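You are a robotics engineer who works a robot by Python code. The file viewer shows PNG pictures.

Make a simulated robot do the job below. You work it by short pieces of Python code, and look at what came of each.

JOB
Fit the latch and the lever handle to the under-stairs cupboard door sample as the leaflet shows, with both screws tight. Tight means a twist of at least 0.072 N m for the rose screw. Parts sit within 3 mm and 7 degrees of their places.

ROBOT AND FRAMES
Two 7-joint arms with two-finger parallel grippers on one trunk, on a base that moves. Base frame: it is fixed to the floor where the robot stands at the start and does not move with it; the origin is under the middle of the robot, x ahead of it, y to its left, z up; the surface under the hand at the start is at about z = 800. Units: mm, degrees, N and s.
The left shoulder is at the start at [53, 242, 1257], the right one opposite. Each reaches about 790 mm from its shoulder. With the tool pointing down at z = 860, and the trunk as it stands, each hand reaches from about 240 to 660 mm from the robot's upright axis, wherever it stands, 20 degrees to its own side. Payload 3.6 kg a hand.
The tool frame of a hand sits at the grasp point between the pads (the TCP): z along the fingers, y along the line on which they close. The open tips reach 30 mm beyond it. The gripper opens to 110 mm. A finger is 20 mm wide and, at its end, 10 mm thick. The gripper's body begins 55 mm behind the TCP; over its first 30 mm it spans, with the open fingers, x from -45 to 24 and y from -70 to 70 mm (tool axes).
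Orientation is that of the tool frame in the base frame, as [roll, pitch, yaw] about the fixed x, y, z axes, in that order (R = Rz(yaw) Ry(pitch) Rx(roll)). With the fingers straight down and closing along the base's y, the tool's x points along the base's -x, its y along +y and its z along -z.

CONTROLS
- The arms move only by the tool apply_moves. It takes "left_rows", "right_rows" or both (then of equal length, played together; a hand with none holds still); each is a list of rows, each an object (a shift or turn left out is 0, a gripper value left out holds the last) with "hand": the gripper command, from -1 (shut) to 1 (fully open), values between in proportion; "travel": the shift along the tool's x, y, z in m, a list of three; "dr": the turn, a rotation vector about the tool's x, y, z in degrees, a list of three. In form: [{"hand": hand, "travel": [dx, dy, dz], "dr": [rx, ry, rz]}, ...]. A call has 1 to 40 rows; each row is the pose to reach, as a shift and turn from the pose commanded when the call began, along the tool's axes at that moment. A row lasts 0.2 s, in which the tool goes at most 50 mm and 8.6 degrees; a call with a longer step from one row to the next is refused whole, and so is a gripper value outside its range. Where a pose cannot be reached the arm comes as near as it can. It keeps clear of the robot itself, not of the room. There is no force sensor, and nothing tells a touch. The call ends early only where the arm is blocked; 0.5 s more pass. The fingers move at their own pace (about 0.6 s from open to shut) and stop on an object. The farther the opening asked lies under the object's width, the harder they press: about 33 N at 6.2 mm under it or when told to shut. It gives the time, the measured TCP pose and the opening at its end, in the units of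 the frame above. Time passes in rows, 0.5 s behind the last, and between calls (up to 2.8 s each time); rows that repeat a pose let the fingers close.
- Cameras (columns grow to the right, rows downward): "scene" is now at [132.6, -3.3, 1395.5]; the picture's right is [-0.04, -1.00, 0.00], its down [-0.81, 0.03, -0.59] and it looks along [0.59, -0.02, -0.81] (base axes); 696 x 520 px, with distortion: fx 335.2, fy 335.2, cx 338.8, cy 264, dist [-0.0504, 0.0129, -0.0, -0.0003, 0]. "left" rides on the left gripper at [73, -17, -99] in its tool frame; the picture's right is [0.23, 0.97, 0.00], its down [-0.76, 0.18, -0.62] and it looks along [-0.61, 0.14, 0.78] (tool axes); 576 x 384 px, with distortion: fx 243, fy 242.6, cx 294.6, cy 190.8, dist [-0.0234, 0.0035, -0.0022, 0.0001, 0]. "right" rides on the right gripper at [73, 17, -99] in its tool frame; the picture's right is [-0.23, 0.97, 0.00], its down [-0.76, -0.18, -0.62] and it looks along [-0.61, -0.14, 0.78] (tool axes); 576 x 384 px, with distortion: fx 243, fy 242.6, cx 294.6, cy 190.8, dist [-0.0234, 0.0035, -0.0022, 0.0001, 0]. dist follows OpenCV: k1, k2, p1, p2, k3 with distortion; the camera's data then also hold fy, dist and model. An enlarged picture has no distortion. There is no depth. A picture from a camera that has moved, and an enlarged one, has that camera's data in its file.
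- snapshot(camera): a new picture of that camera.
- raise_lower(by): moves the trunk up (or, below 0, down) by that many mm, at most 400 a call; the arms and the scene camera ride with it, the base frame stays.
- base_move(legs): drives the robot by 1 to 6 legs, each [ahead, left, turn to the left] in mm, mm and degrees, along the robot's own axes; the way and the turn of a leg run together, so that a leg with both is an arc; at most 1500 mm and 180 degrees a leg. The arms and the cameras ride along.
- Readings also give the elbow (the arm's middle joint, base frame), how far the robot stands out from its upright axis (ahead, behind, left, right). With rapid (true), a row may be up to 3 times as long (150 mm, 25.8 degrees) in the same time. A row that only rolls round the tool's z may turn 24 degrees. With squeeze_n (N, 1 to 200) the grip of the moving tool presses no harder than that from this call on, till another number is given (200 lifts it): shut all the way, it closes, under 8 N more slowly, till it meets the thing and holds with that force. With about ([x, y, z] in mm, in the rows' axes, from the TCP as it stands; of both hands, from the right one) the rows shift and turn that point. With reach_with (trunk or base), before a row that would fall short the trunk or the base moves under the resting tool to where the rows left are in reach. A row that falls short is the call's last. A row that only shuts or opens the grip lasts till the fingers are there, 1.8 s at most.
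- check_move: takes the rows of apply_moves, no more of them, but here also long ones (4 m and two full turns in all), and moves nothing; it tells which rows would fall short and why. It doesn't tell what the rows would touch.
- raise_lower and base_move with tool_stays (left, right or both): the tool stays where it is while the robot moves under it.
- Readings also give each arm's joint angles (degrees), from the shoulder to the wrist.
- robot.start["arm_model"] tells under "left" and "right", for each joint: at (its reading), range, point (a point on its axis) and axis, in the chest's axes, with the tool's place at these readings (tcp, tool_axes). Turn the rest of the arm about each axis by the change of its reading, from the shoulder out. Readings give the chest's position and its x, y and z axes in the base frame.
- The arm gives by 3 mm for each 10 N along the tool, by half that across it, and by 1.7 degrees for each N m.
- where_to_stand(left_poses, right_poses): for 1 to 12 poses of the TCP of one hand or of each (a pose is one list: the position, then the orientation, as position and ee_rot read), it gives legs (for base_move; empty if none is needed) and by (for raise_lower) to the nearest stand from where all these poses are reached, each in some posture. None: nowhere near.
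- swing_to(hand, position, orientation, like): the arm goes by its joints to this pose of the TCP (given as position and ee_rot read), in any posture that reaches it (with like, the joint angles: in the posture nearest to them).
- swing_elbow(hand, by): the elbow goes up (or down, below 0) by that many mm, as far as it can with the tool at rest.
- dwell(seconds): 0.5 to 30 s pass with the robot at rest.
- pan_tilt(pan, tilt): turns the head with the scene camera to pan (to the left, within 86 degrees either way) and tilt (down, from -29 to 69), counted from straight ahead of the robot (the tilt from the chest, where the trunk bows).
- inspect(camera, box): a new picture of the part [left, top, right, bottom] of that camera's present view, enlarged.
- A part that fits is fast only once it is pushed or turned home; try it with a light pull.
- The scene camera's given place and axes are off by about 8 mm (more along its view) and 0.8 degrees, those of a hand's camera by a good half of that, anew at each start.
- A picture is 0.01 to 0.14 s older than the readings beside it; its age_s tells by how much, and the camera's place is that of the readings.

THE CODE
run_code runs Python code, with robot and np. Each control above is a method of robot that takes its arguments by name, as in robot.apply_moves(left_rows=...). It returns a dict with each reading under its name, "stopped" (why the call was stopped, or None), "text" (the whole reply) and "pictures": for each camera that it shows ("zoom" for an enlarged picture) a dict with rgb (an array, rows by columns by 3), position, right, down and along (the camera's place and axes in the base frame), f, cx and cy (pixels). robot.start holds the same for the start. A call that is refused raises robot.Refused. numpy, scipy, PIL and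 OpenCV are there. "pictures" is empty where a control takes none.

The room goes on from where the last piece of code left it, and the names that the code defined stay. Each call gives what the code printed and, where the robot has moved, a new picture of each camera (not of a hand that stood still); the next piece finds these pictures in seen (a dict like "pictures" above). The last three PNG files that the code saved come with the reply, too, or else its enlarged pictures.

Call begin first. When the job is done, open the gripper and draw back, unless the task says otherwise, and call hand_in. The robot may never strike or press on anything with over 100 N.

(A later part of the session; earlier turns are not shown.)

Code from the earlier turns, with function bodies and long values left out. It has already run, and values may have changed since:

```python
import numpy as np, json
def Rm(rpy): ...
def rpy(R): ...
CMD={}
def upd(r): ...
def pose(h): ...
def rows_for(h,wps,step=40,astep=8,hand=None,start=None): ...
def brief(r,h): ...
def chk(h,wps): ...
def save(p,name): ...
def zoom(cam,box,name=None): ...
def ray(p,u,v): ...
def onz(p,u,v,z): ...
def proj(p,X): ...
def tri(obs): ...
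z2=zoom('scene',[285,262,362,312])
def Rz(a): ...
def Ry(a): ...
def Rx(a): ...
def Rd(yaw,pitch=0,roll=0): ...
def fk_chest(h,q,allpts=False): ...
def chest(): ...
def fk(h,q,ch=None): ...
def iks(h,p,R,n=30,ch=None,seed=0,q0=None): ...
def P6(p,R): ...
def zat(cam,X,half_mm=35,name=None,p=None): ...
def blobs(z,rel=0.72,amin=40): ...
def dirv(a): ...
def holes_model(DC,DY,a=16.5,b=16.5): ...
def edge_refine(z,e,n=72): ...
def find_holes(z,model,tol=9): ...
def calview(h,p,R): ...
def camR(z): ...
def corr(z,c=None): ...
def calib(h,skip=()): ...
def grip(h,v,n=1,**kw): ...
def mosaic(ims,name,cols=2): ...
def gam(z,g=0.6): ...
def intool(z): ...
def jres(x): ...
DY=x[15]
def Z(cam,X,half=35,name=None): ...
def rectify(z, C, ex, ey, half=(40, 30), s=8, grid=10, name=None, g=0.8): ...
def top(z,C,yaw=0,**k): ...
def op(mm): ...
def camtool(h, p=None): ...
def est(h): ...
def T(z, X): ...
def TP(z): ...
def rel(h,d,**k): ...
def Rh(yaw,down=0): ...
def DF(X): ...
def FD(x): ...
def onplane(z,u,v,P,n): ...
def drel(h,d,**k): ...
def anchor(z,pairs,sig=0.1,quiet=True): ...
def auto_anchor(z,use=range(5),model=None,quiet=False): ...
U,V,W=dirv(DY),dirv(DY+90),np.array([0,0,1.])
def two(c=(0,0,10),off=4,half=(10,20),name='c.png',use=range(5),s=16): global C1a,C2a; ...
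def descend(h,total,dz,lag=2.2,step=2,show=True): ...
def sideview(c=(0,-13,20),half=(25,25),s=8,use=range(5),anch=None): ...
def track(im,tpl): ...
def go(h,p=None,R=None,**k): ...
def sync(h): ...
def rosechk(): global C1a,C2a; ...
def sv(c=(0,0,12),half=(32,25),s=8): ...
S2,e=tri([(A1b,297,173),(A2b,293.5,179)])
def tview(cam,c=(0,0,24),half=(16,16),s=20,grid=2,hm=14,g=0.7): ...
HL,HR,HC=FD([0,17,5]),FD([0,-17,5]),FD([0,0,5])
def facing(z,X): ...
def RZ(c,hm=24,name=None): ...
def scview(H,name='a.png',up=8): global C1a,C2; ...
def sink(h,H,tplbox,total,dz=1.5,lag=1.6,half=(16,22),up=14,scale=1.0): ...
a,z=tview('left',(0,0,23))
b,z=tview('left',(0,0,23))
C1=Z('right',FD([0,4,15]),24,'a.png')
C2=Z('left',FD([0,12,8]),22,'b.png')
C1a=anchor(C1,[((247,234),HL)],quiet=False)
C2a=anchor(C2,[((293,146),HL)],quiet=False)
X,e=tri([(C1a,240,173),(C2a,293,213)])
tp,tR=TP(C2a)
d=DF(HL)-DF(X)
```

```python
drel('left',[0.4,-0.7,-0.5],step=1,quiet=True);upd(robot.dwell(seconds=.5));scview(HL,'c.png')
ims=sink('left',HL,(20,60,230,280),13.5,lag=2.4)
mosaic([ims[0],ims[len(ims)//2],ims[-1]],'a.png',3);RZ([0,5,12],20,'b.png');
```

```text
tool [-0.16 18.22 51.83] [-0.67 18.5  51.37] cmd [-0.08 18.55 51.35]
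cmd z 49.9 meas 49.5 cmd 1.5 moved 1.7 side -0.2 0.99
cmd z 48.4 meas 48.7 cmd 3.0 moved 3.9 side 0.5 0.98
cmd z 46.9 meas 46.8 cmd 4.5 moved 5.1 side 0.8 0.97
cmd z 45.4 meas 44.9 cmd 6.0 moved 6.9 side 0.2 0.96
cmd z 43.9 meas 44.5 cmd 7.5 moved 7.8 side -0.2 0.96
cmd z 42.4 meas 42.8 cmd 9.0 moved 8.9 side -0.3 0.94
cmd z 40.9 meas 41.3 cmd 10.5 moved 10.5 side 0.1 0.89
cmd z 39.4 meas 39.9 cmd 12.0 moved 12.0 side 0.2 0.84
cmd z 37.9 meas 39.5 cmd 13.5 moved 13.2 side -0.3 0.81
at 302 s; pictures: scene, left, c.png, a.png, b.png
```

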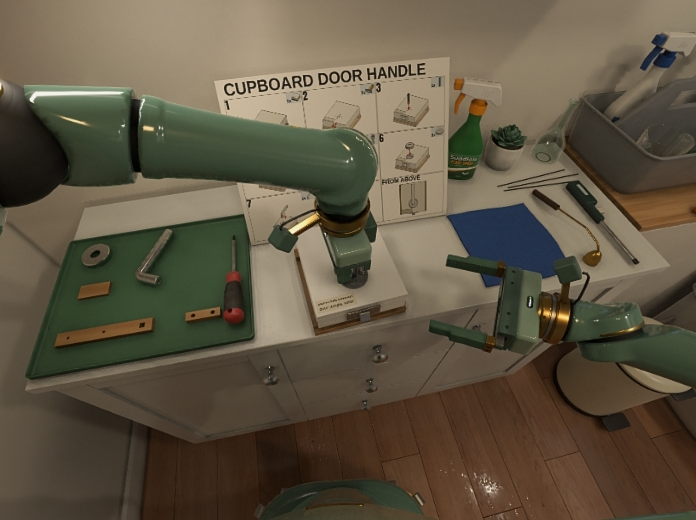

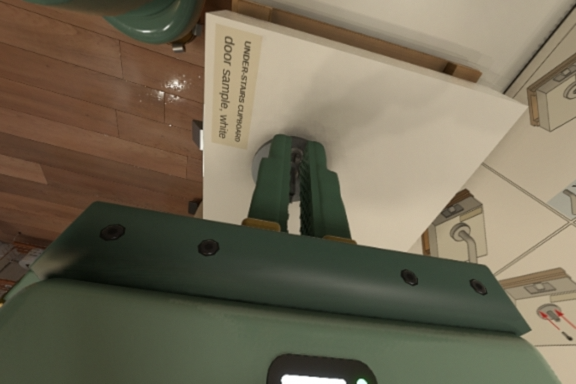

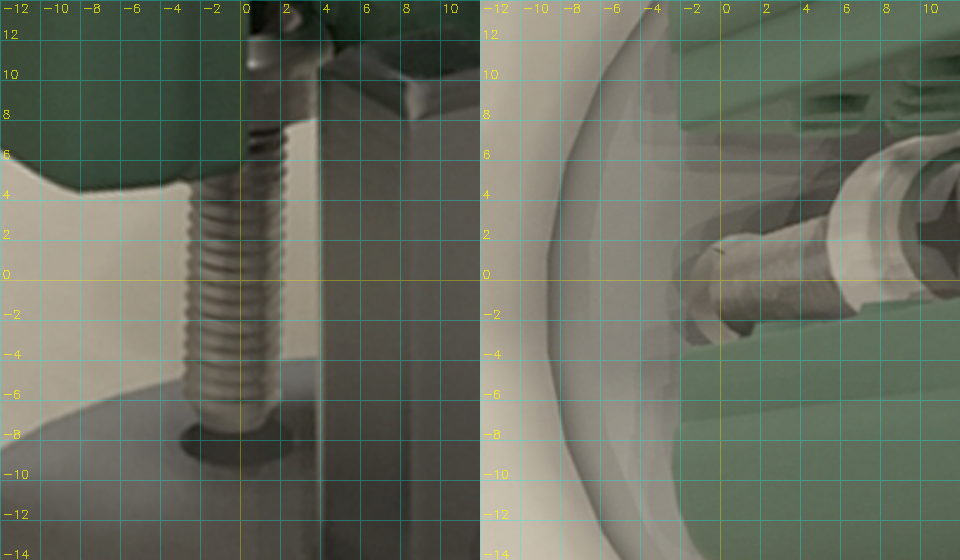

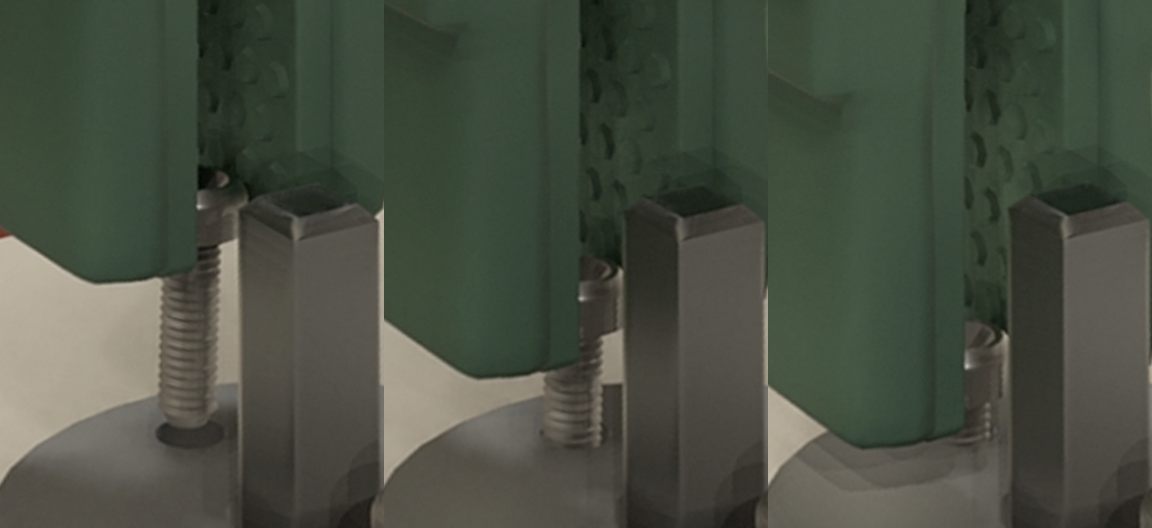

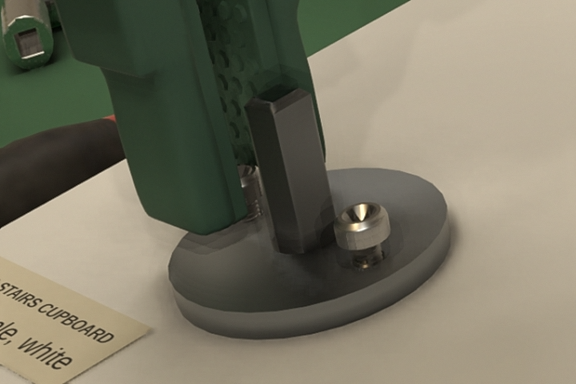

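```python
grip('left',op(20))
rel('left',[0,0,40],step=6,quiet=True);upd(robot.dwell(seconds=.5))
z=RZ([0,0,12],22,'c.png')
rel('left',[0,0,50],step=15,quiet=True)
go('left',[560,-15,960],Rd(8.5),step=25,hand=op(100));upd(robot.dwell(seconds=.5))
A1=Z('left',[560,-20,820],90,'a.png')
go('left',[560,-20,950],Rd(-81.5),step=25);upd(robot.dwell(seconds=.5))
A2=Z('left',[560,-20,820],90,'b.png')
```

```text
left opening 19.8 None
left t 308.9 pos [558.8, -16.8, 963.5] rot [-179.9, 0.0, -171.2] open 100.0 q [118.3, 29.9, -126.0, 96.1, 127.4, -75.0, 86.5] stopped None
left t 312.2 pos [557.7, -19.6, 951.5] rot [-179.9, 0.1, 98.4] open 100.0 q [106.3, 34.2, -110.4, 95.8, 121.0, -87.5, 3.6] stopped None
at 313 s; pictures: scene, left, c.png, a.png, b.png
```

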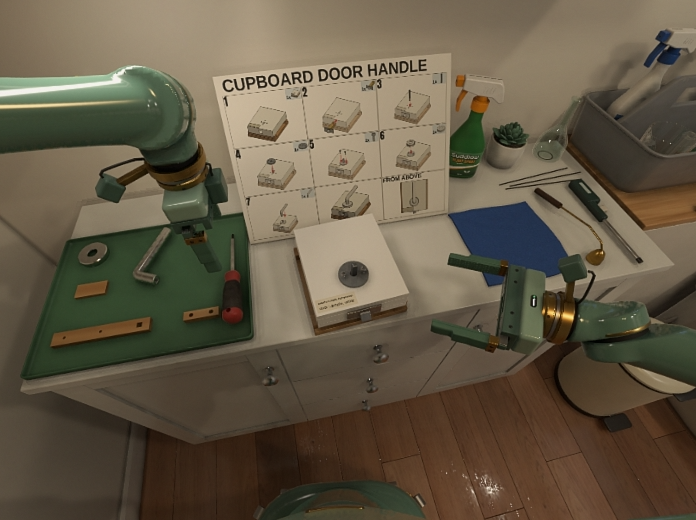

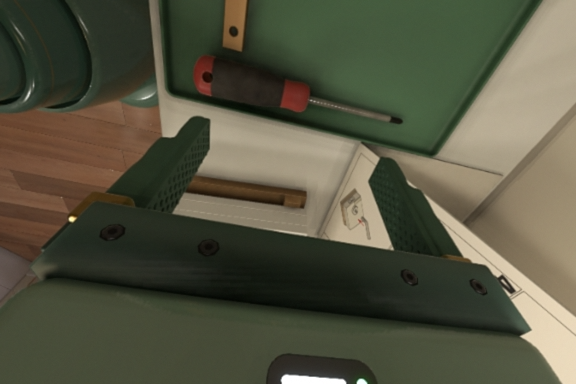

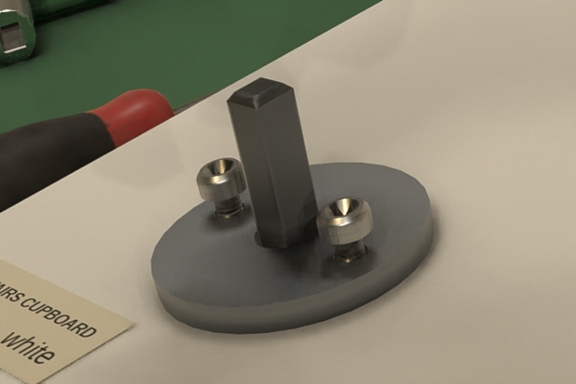

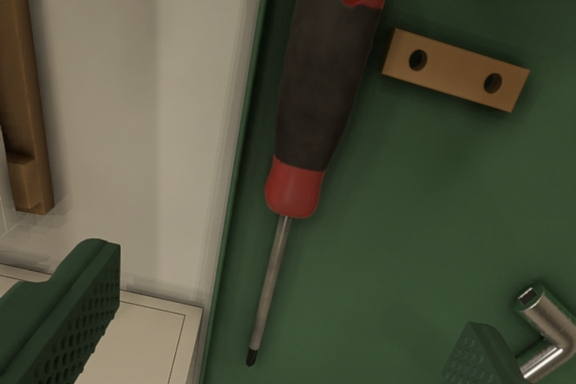

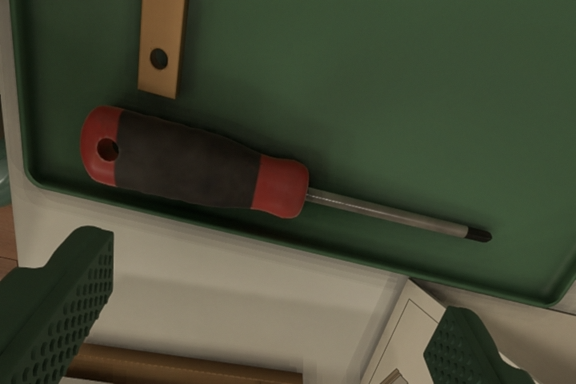

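```python
TIP,e=tri([(A1,250,366),(A2,492,238)]);print(TIP,e)
TB,e=tri([(A1,253,349),(A2,468,232)]);print(TB,e)
NK,e=tri([(A1,287,214),(A2,306,194)]);print(NK,e)
d=TIP-NK;SY=np.degrees(np.arctan2(d[1],d[0]));print(SY,np.degrees(np.arcsin(d[2]/np.linalg.norm(d))),np.linalg.norm(d))
print('hole',tri([(A2,108,150),(z2,497,256)]))
top(A2,NK,SY+90,half=(125,35),s=5,grid=10,name='a.png')
Z('left',TIP,10,'b.png');
```

```text
[667.43  -3.19 812.82] [0.07, 0.07]
[654.74  -5.42 812.23] [0.43, 0.43]
[568.54 -16.88 820.14] [0.62, 0.62]
7.878304334719084 -4.194497193598071 100.10278525107182
hole (array([482.47, -21.78, 845.19]), [1.67, 1.67])
at 313 s; pictures: a.png, b.png
```

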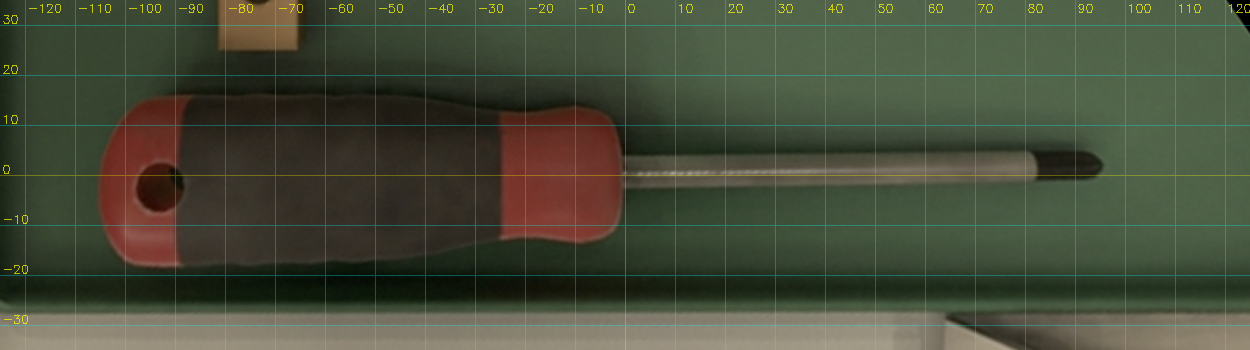

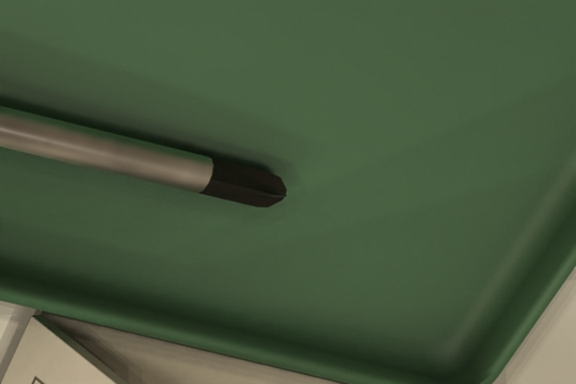

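```python
def plane2(z,a,b):
    o,d1=ray(z,*a);_,d2=ray(z,*b);n=np.cross(d1,d2);return o,n/np.linalg.norm(n)
o2,n2=plane2(A2,(60,194),(520,298))
for uv in((260,20),(232,200),(205,360)): print('rim',Rz(-8.3)@(onplane(A1,*uv,o2,n2)-NK*[1,1,0]))
SY=8.3
GS=NK-dirv(SY)*46+dirv(SY+90)*(-0.5);GS[2]=845.5;print(GS)
HO=np.array([490,-95,1000.])
for phi in(-50,-70,-90):
    print(phi);chk('left',[([GS[0],GS[1],950],Rd(SY)),([490,0,1030],Rd(SY)),(HO+[0,0,30],Rh(phi,0)),(HO,Rh(phi,0)),(FD([0,0,40])-dirv(DY-52)*165,Rh(DY-52,8))])
for yaw in(0,20,-70,-160,-250):
    print('right',yaw,[np.round(q) for q in iks('right',HO+[0,0,50],Rd(yaw),n=14)])
    print('  door',[np.round(q) for q in iks('right',FD([0,17,215]),Rd(yaw),n=14)])
```

```text
rim [-70.49 -28.04 818.06]
rim [  1.13 -27.6  817.95]
rim [101.15 -28.46 814.31]
[523.09 -24.01 845.5 ]
-50
left hand would fall short: row 8 (row 8: joint 4 at its end (1 is at the shoulder); short by 4.0 mm and 59.0 degrees; another posture of the arm reaches the last pose; with reach_with the robot looks for a place from which the rows are in reach)
-70
left hand would fall short: row 8 (row 8: joint 4 at its end (1 is at the shoulder); short by 6.0 mm and 91.0 degrees; another posture of the arm reaches the last pose; with reach_with the robot looks for a place from which the rows are in reach)
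-90
left hand would fall short: row 9 (row 9: joint 5 at its end (1 is at the shoulder); short by 59.0 mm and 290.0 degrees; another posture of the arm reaches the last pose; with reach_with the robot looks for a place from which the rows are in reach)
right 0 [array([ 106.,   -4.,  -90.,   79.,  134., -111.,  119.]), array([ 113.,   -5.,  -99.,   79., -104.,  100., -129.])]
  door [array([ 114.,   17.,  -95.,   94.,  140., -108.,  111.]), array([ 119.,   16., -102.,   94., -101.,  101., -136.])]
right 20 [array([ 111.,   -5.,  -97.,   79.,  137., -102.,   94.]), array([ 115.,   -5., -101.,   79., -101.,   98., -149.])]
  door [array([  89.,   12.,  -63.,   94., -164.,  155.,  172.]), array([ 121.,   16., -104.,   94.,  -98.,   98., -156.]), array([ 112.,   17.,  -92.,   94.,  139., -112.,   93.])]
right -70 [array([ 112.,   -5.,  -98.,   79., -106.,  101.,  -60.]), array([  92.,   -6.,  -73.,   79.,  130., -134., -158.])]
  door [array([ 135.,   10., -122.,   94.,  151.,  -80.,  159.]), array([ 118.,   16.,  -99.,   94., -104.,  103.,  -67.]), array([  96.,   15.,  -72.,   94.,  141., -138., -159.])]
right -160 [array([ 112.,   -5.,  -98.,   79., -106.,  102.,   30.]), array([ 104.,   -4.,  -88.,   79.,  133., -114.,  -79.])]
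  door [array([ 115.,   17.,  -96.,   94., -107.,  106.,   22.]), array([ 111.,   17.,  -91.,   94.,  139., -113.,  -86.])]
right -250 [array([ 110.,   -5.,  -95.,   79., -110.,  105.,  119.]), array([ 104.,   -4.,  -88.,   79.,  133., -114.,   11.])]
  door [array([ 117.,   16.,  -98.,   94., -105.,  104.,  113.]), array([ 111.,   17.,  -91.,   94.,  139., -112.,    4.])]
at 313 s; pictures: scene
```

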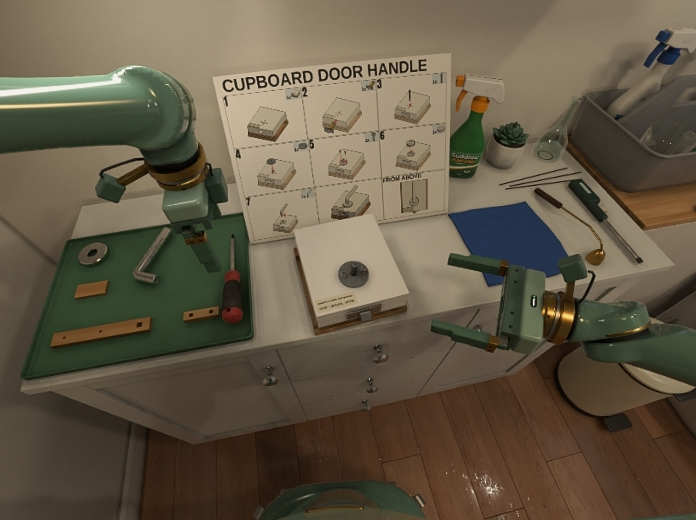

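```python
def chkq(h,wps,step=60,astep=20):
    rows,_=rows_for(h,wps,step,astep)
    if len(rows)>40: rows,_=rows_for(h,wps,step*2,astep*2)
    t=robot.check_move(**{h+'_rows':rows})['text'];print(len(rows),t[:260])
HO=np.array([520,-60,985.])
for phi in(-60,-75,-90):
    print(phi,[np.round(q) for q in iks('left',HO,Rh(phi,0),n=14)])
    for mid in([500,60,1020],[540,0,1020]):
        chkq('left',[([550,-20,950],Rd(SY)),(mid,Rd(SY)),(mid,Rh(phi,30)),(HO,Rh(phi,0))])
```

```text
-60 [array([  89.,   59., -120.,  115.,   65.,   37.,  164.]), array([   9.,   18.,   -3.,  115., -107.,   63.,  -77.]), array([  38.,   59.,  -58.,  115.,    0.,   14., -133.]), array([-66., 141.,  21., 115.,  74.,  70., 150.]), array([ 11.,  31., -13., 115., -92.,  45., -73.]), array([ 22.,  50., -36., 115., -56.,  21., -86.]), array([  70.,   62.,  -97.,  115., -113.,  -26.,    8.]), array([ 17.,  44., -27., 115., -72.,  29., -77.]), array([  9.,   3.,   8., 115., 105., -82., 142.])]
17 left hand would fall short: row 16, 17 (row 16: the arm would meet the robot's body; short by 33.0 mm and 10.0 degrees; another posture of the arm reaches the last pose; with reach_with the robot looks for a place from which the rows are in reach)
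16 left hand would fall short: row 15, 16 (row 15: the arm would meet the robot's body; short by 19.0 mm and 10.0 degrees; another posture of the arm reaches the last pose; with reach_with the robot looks for a place from which the rows are in reach)
-75 [array([-66., 143.,  21., 105.,  52.,  72., 169.]), array([ 18.,  27., -10., 105., -91.,  71., -89.]), array([  31.,   50.,  -40.,  105.,  -50.,   44., -101.]), array([  46.,   57.,  -61.,  105.,  -25.,   38., -117.]), array([ 23.,  40., -24., 105., -71.,  55., -91.]), array([ 17.,   7.,   7., 105., 122., -98., 145.])]
16 left hand would fall short: row 16 (row 16: the arm would meet the robot's body; short by 39.0 mm and 12.0 degrees; another posture of the arm reaches the last pose; with reach_with the robot looks for a place from which the rows are in reach)
15 left hand would fall short: row 15 (row 15: the arm would meet the robot's body; short by 31.0 mm and 18.0 degrees; another posture of the arm reaches the last pose; with reach_with the robot looks for a place from which the rows are in reach)
-90 [array([  55.,   52.,  -68.,   93.,  -33.,   62., -121.]), array([  28.,   27.,  -15.,   93.,  -89.,   90., -101.]), array([  38.,   44.,  -41.,   93.,  -58.,   70., -108.]), array([  90.,   51., -117.,   93.,    4.,   62., -150.]), array([  26.,   15.,   -1.,   93.,  139., -107.,  144.])]
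15 every row is in reach
14 every row is in reach
at 313 s; pictures: scene
```

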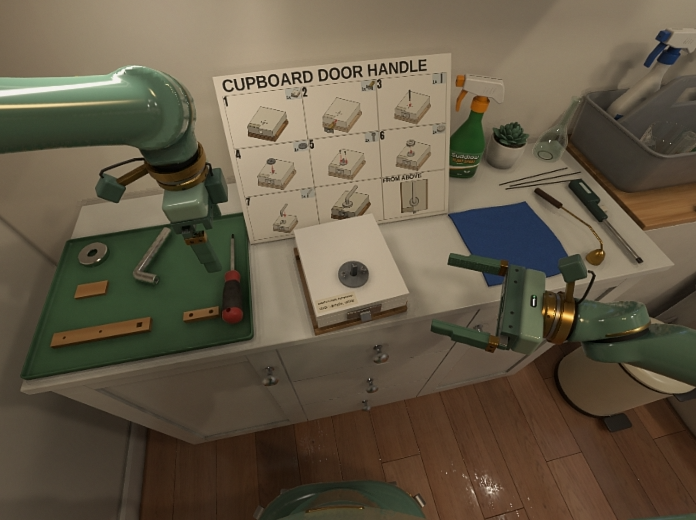

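```python
GS=NK-dirv(SY)*18;GS[2]=843.8;print(GS)
go('left',[GS[0],GS[1],920],Rd(SY),step=15,hand=op(34),quiet=True)
go('left',[GS[0],GS[1],866],step=6);upd(robot.dwell(seconds=.5))
B1=Z('left',[GS[0],GS[1],820],40,'a.png');tp,tR=TP(B1);print(tp,rpy(tR))
top(B1,[GS[0],GS[1],820],SY,half=(36,45),s=8,grid=5,name='b.png');
Z('right',[GS[0],GS[1],830],30,'c.png');
```

```text
[550.73 -19.47 843.8 ]
left t 317.7 pos [549.0, -19.5, 867.6] rot [179.9, 0.1, -171.6] open 34.1 q [105.3, 29.1, -124.9, 93.9, 113.5, -68.7, 88.9] stopped None
[549.32 -19.87 867.7 ] [ 179.83    0.08 -171.59]
at 318 s; pictures: scene, left, a.png, b.png, c.png
```

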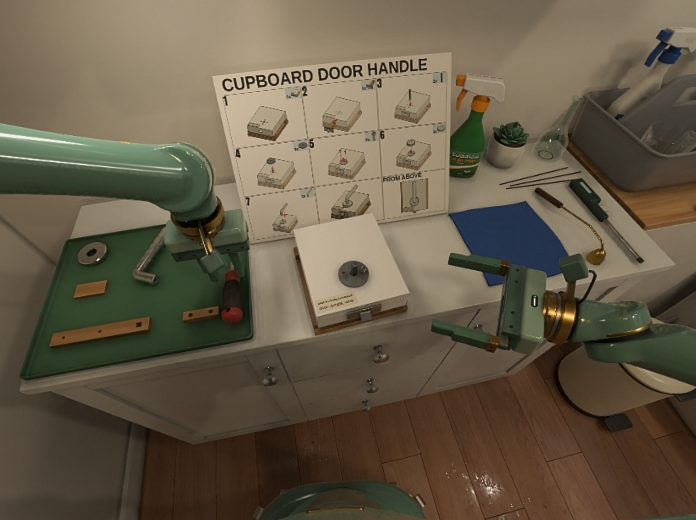

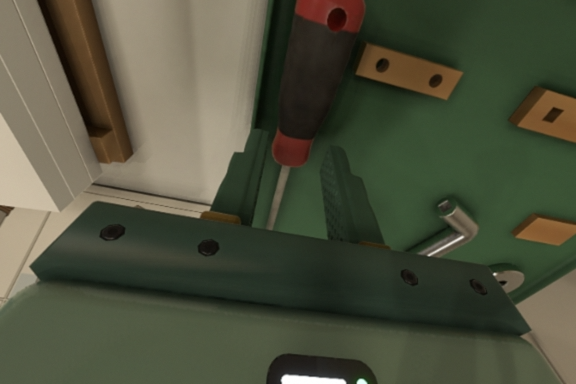

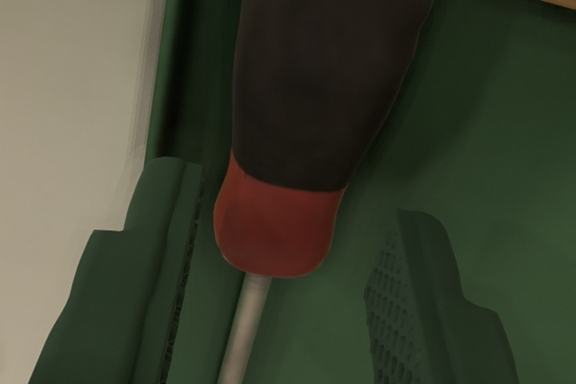

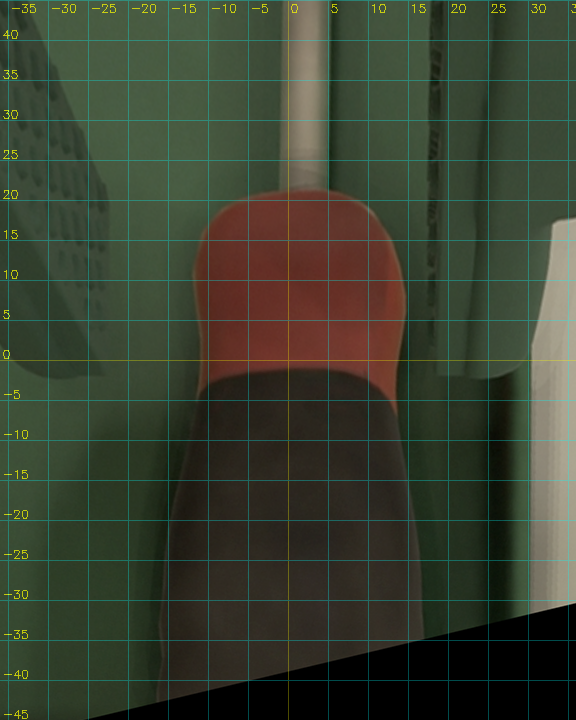

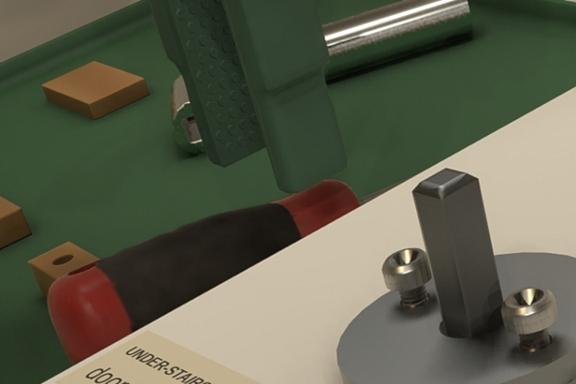

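```python
SY=7.0
rel('left',Rz(SY)@[1.0,-0.6,-10],step=3,R=Rd(SY),hand=op(32),quiet=True)
rel('left',[0,0,-13],step=2.5);upd(robot.dwell(seconds=.5))
B1=Z('left',[GS[0],GS[1],820],30,'a.png');tp,tR=TP(B1);print(tp,rpy(tR))
grip('left',-1,squeeze_n=200);upd(robot.dwell(seconds=.5))
PICK=est('left');print(PICK[0])
rel('left',[0,0,24],step=4);upd(robot.dwell(seconds=.5))
Z('right',[GS[0],GS[1],840],60,'c.png');
rel('left',[0,0,80],step=12)
```

```text
left t 320.9 pos [552.5, -19.1, 844.6] rot [179.9, 0.0, -172.6] open 32.2 q [101.6, 28.0, -124.7, 90.9, 111.3, -66.9, 86.7] stopped None
[550.97 -17.31 841.94] [ 179.78    0.02 -172.57]
left opening 26.4 None
[551.81 -18.65 842.15]
left t 324.1 pos [551.6, -20.3, 867.1] rot [179.9, -0.1, -172.6] open 26.4 q [104.7, 29.1, -124.2, 93.3, 113.6, -69.2, 87.6] stopped None
left t 326.3 pos [550.7, -21.2, 947.5] rot [179.9, -0.1, -172.6] open 26.4 q [114.3, 31.4, -122.0, 97.7, 123.4, -77.5, 89.2] stopped None
at 326 s; pictures: scene, left, a.png, c.png
```

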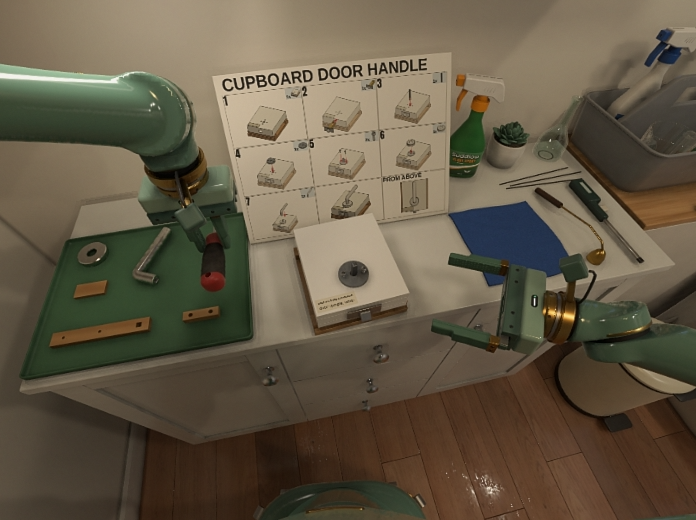

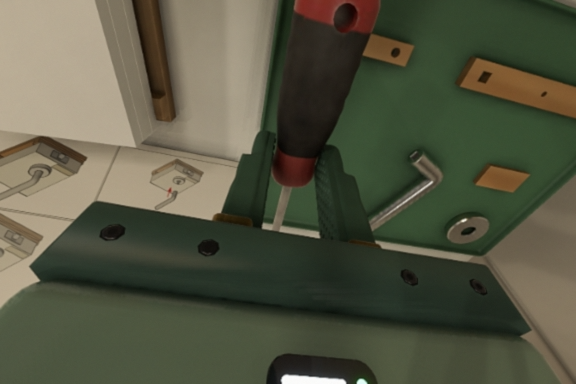

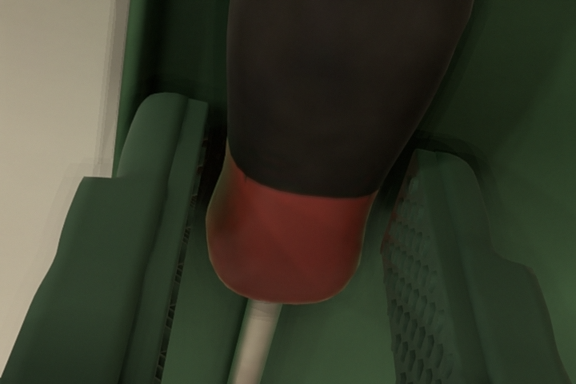

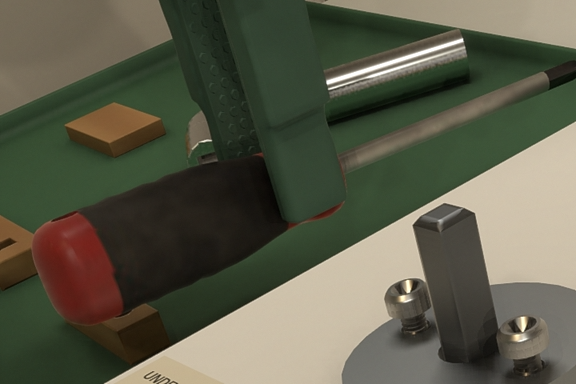

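```python
mid=[510,40,1020]
go('left',mid,Rd(SY),step=20)
chkq('left',[(mid,Rh(-90,30)),(HO,Rh(-90,0))])
r=go('left',mid,Rh(-90,30),astep=5);print(r['left_elbow'])
```

```text
left t 327.9 pos [507.4, 41.1, 1022.2] rot [179.9, -0.1, -172.6] open 26.4 q [127.7, 45.8, -123.3, 111.3, 130.7, -86.8, 89.9] stopped None
7 every row is in reach
left t 332.2 pos [509.4, 40.5, 1021.4] rot [179.8, -59.9, -89.5] open 26.4 q [92.8, 69.5, -96.8, 102.1, 164.3, -65.2, 115.1] stopped None
[255.3, 335.6, 1177.1]
at 332 s; pictures: scene, left
```

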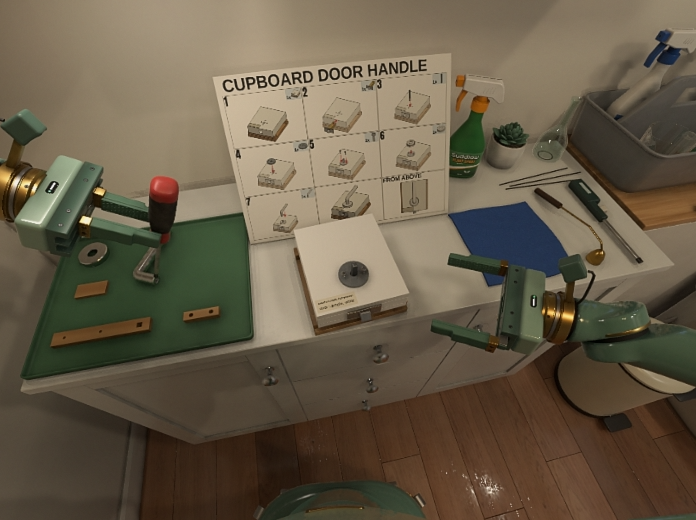

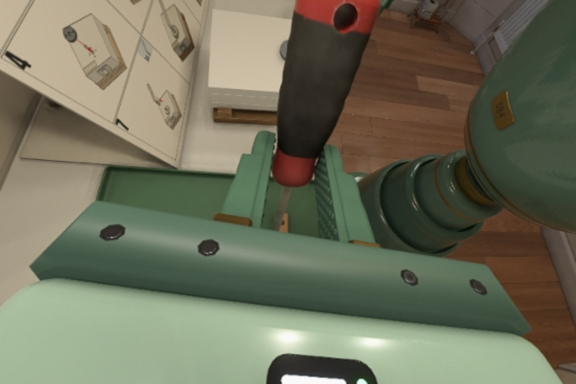

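```python
r=go('left',[520,-20,1015],Rh(-90,15),astep=3,step=15);print(r['left_elbow'])
r=go('left',[520,-60,1000],Rh(-90,0),astep=3,step=15);print(r['left_elbow'])
upd(robot.dwell(seconds=.5))
tp,tR=pose('left');X=tp+tR@[-15,0,22]
C1=Z('right',X,120,'a.png');C2=Z('scene',X,120,'b.png')
```

```text
left t 333.5 pos [521.7, -19.0, 1015.8] rot [179.4, -74.7, -89.6] open 26.4 q [62.7, 60.1, -66.3, 99.0, 164.0, -63.3, 112.4] stopped None
[273.3, 307.4, 1096.8]
left t 334.9 pos [519.1, -58.7, 1002.3] rot [-24.7, -89.7, 114.9] open 26.4 q [42.9, 48.0, -46.9, 95.2, 165.0, -66.0, 107.3] stopped None
[261.9, 271.4, 1017.8]
at 335 s; pictures: scene, left, a.png, b.png
```

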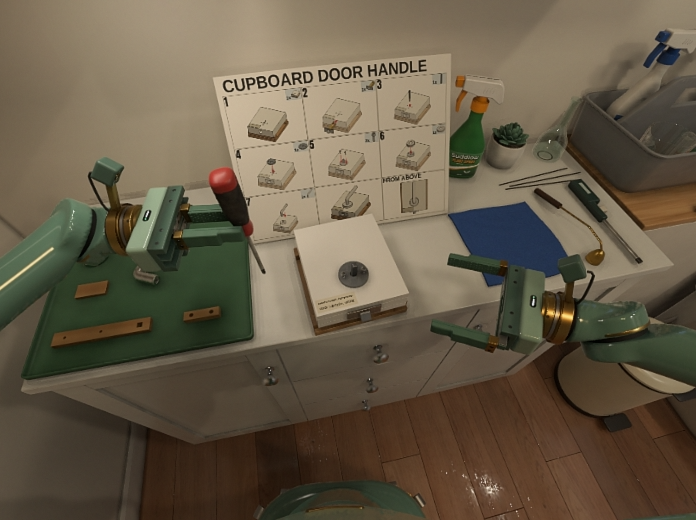

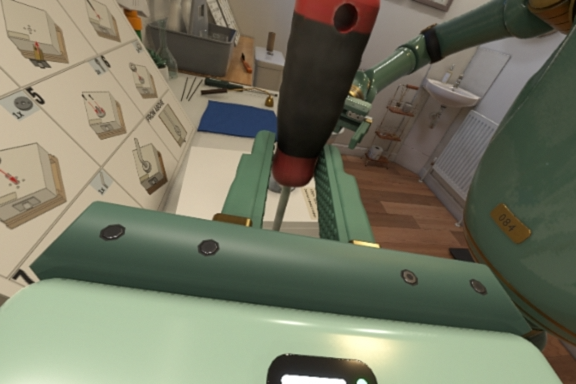

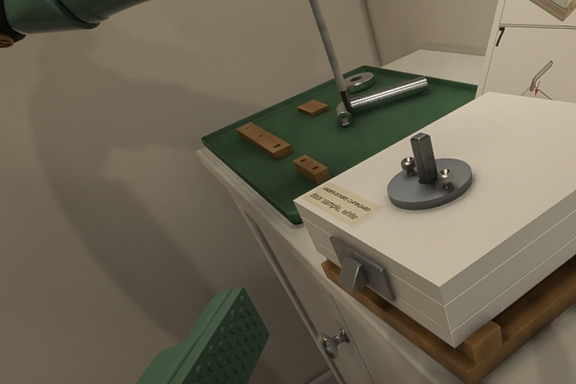

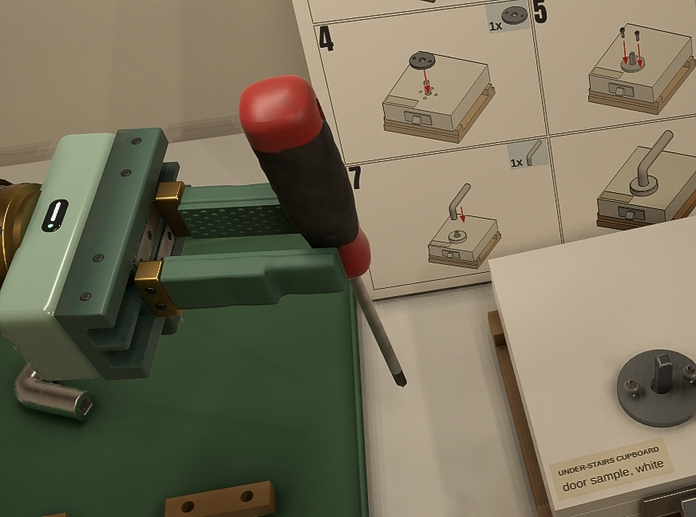

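```python
r=go('right',[425,-400,1010],Rh(66,5),step=20);upd(robot.dwell(seconds=.5))
tp,tR=pose('left');X=tp+tR@[-15,0,22]
C1=Z('right',X,120,'a.png')
B1=zoom('left',[150,0,480,220]);B1['cam']='left';B1=corr(B1);tp,tR=TP(B1);print(tp,tR)
B1b=Z('left',tp+tR@[-20,0,22],35)
a=rectify(B1,tp+tR@[10,0,22],-tR[:,1],tR[:,0],half=(30,80),s=5,grid=5)
b=rectify(B1b,tp+tR@[10,0,22],-tR[:,1],tR[:,0],half=(30,80),s=5,grid=5)
mosaic([a,b],'b.png')
Xc=tp+tR@[0,0,22];ex=facing(C1,Xc);print(ex)
rectify(C1,Xc-[0,0,15],ex,W,half=(30,110),s=4,grid=5,name='c.png');
```

```text
right t 337.3 pos [425.7, -399.9, 1011.1] rot [-179.2, -84.9, 65.3] open 109.8 q [10.5, 85.0, -35.9, 128.4, 3.2, 30.6, -139.9] stopped None
[ 519.55  -60.8  1002.08] [[-0. -1.  0.]
 [ 0. -0. -1.]
 [ 1. -0.  0.]]
[ 0.96 -0.28  0.  ]
at 338 s; pictures: scene, right, left, a.png, b.png, c.png
```

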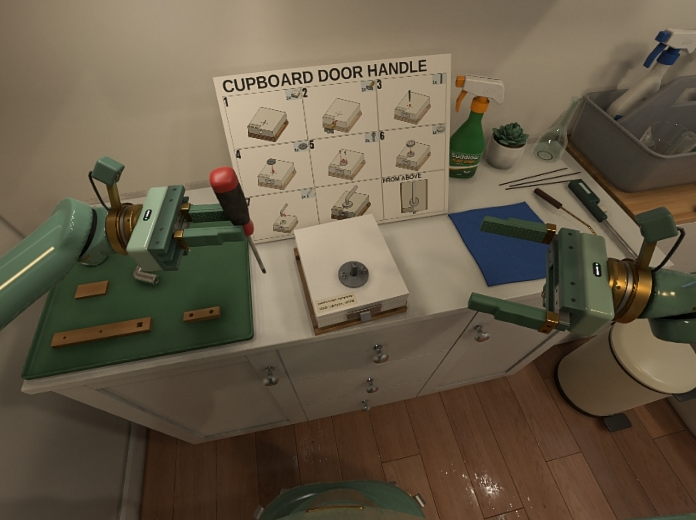

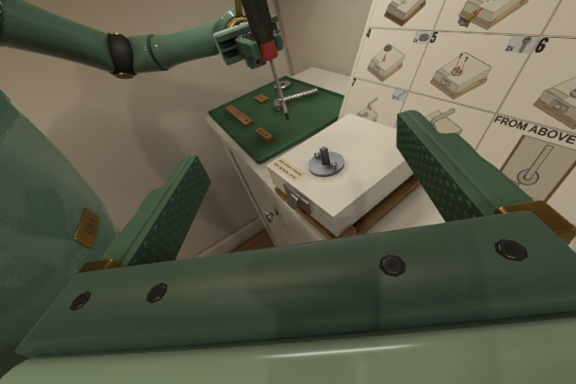

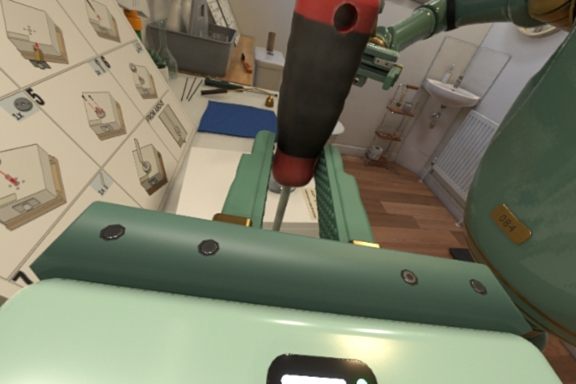

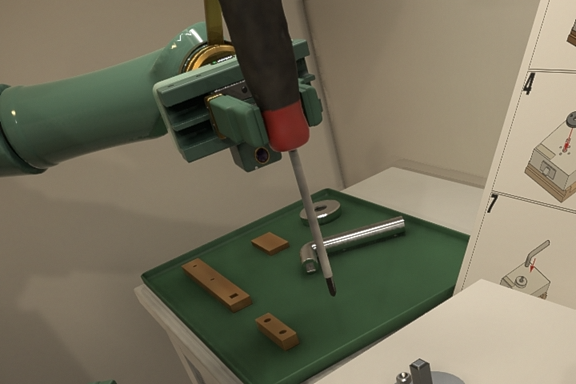

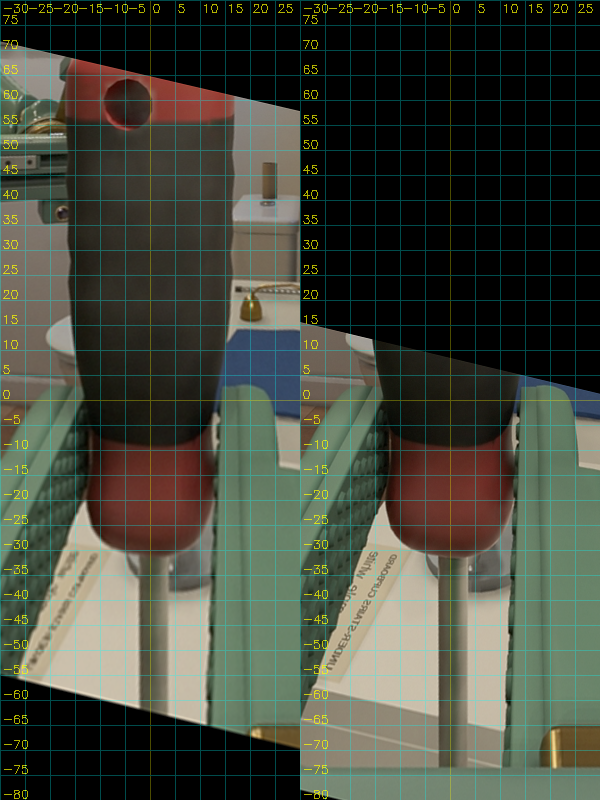

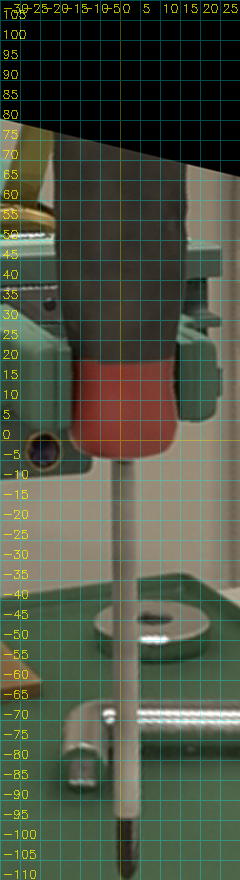

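```python
go('right',[440,-440,1050],Rh(66,30),step=20,quiet=True)
r=go('right',[450,-430,1080],Rd(0),step=20);print(r['right_elbow'])
chkq('right',[([500,-200,1140],Rd(0)),([520,-83,1140],Rd(0)),([520,-83,1070],Rd(0))])
r=go('right',[480,-200,1140],Rd(0),step=25)
r=go('right',[470,-90,1140],Rd(0),step=15);print(r['right_elbow']);upd(robot.dwell(seconds=.5))
C2=Z('right',Xc,110,'a.png')
rectify(C2,Xc-[0,0,15],-np.array([0,1.,0]),W,half=(30,115),s=4,grid=5,name='c.png');
```

```text
right t 342.8 pos [449.8, -429.7, 1081.9] rot [-179.9, -0.2, -180.0] open 109.8 q [-25.8, 136.0, 37.7, 123.0, -82.6, 78.5, -147.7] stopped None
[271.5, -635.3, 1376.5]
9 right hand would fall short: row 3, 4, 5, 6, 7, 8, 9 (row 3: joint 1, 2 at its end (1 is at the shoulder); short by 11.0 mm and 1.0 degrees; another posture of the arm reaches the last pose; with reach_with the robot looks for a place from which the rows are i
right t 344.4 pos [464.5, -301.9, 1116.0] rot [179.8, -0.4, -179.9] open 109.8 q [-59.3, 146.7, 85.8, 111.6, -105.1, 110.4, -138.0] stopped None
!! ['right hand out of reach, approached as far as the arm can: row 6 (row 6: joint 2 at its end (1 is at the shoulder); short by 11.0 mm and 0.0 degrees)']
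right t 344.7 pos [465.0, -301.1, 1116.8] rot [179.8, -0.3, 179.6] open 109.8 q [-59.2, 147.0, 85.8, 111.4, -105.0, 110.4, -137.5] stopped None
!! ['right hand out of reach, approached as far as the arm can: row 1 (row 1: joint 2 at its end (1 is at the shoulder); short by 14.0 mm and 0.0 degrees)']
[379.0, -574.6, 1294.2]
at 345 s; pictures: scene, right, left, a.png, c.png
```

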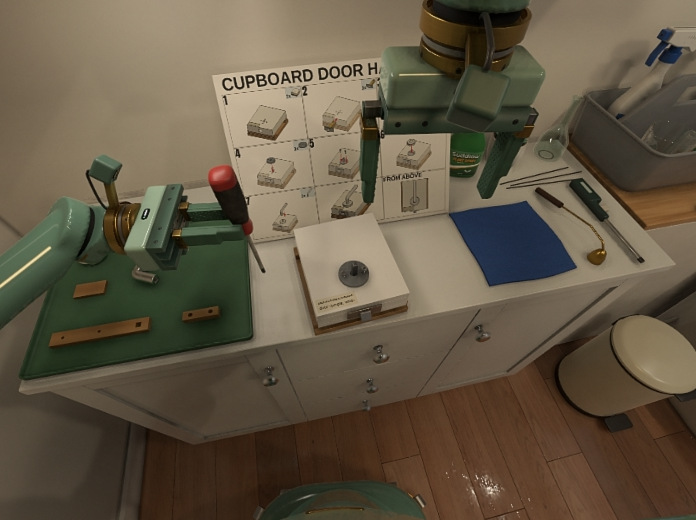

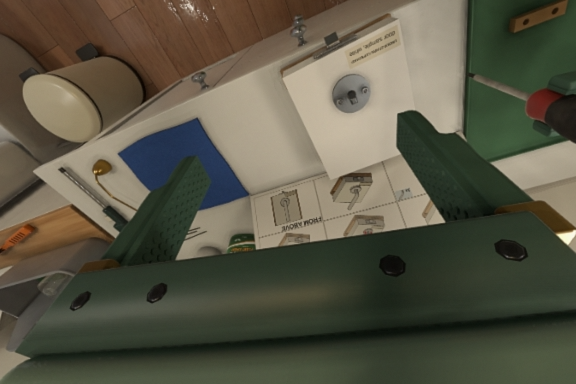

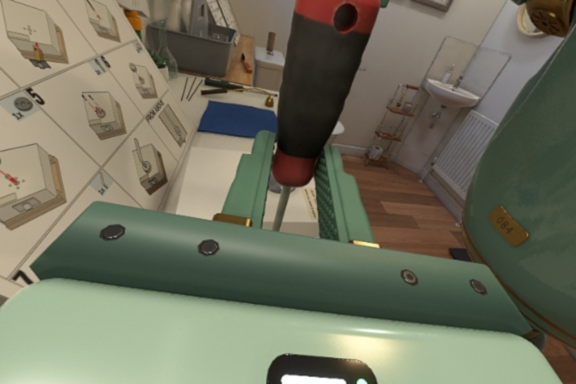

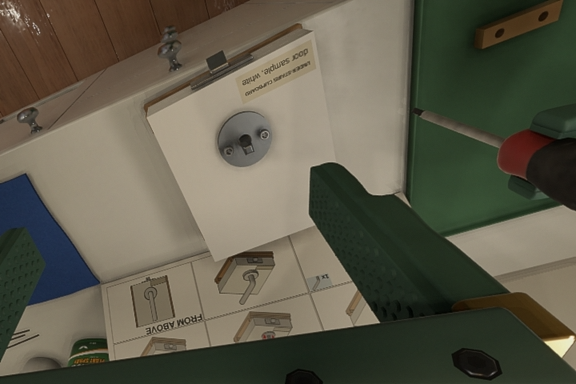

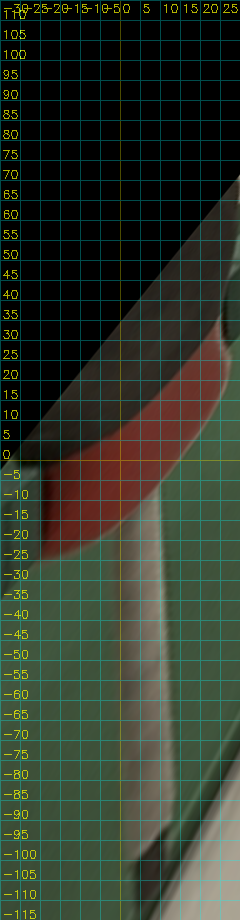

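```python
go('right',[450,-420,1130],Rd(0),step=25)
def swing(h,p,R,like):
    r=upd(robot.swing_to(hand=h,position=list(map(float,p)),orientation=list(map(float,rpy(R))),like=list(map(float,like))))
    brief(r,h);print(r[h+'_elbow']);CMD[h]=(np.array(p,float),R)
    if np.linalg.norm(pose(h)[0]-p)>6: print(r['text']);CMD[h]=pose(h)
    return r
swing('right',[460,-400,1130],Rd(0),[122,52,-98,117,-110,110,-148])
```

```text
right t 346.7 pos [449.7, -421.7, 1127.0] rot [179.6, -0.3, 179.7] open 109.8 q [-47.7, 125.9, 74.2, 119.5, -102.6, 110.7, -152.7] stopped None
right t 351.8 pos [460.9, -400.6, 1130.2] rot [180.0, 0.1, 180.0] open 109.8 q [124.7, 50.1, -96.4, 117.0, -107.7, 116.5, -152.1] stopped None
[321.5, -652.1, 1284.5]
at 352 s; pictures: scene, right, left
```

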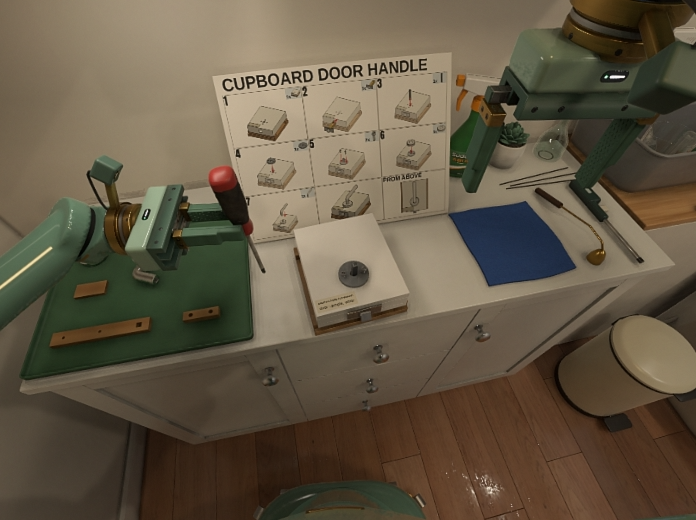

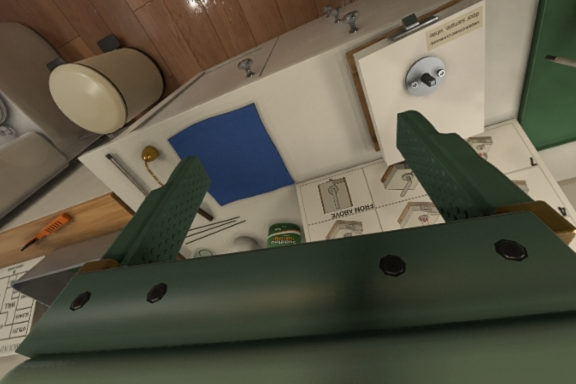

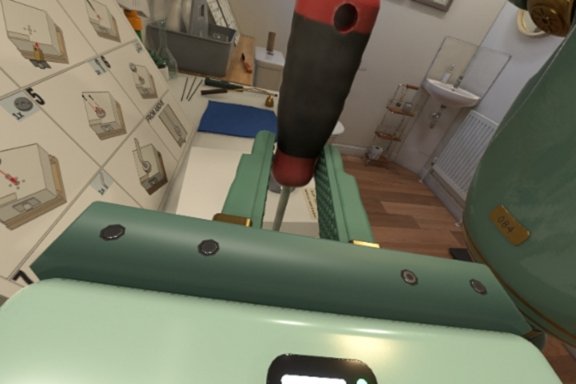

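```python
chkq('right',[([500,-200,1140],Rd(0)),([520,-83,1140],Rd(0)),([520,-83,1070],Rd(0))])
r=go('right',[480,-200,1140],Rd(0),step=25,quiet=True)
r=go('right',[470,-90,1140],Rd(0),step=15);print(r['right_elbow']);upd(robot.dwell(seconds=.5))
tp,tR=est('left');Xc=tp+tR@[0,-0.4,22];print(Xc)
C2=Z('right',Xc+[0,0,20],90,'a.png')
rectify(C2,Xc-[0,0,15],-np.array([0,1.,0]),W,half=(30,125),s=4,grid=5,name='c.png');
```

```text
8 every row is in reach
right t 356.3 pos [470.8, -91.1, 1138.0] rot [-179.9, 0.1, 180.0] open 109.8 q [121.0, -5.6, -91.1, 76.7, -104.1, 112.5, -134.2] stopped None
[405.5, -371.3, 1307.6]
[ 520.07  -82.11 1002.2 ]
at 357 s; pictures: scene, right, left, a.png, c.png
```

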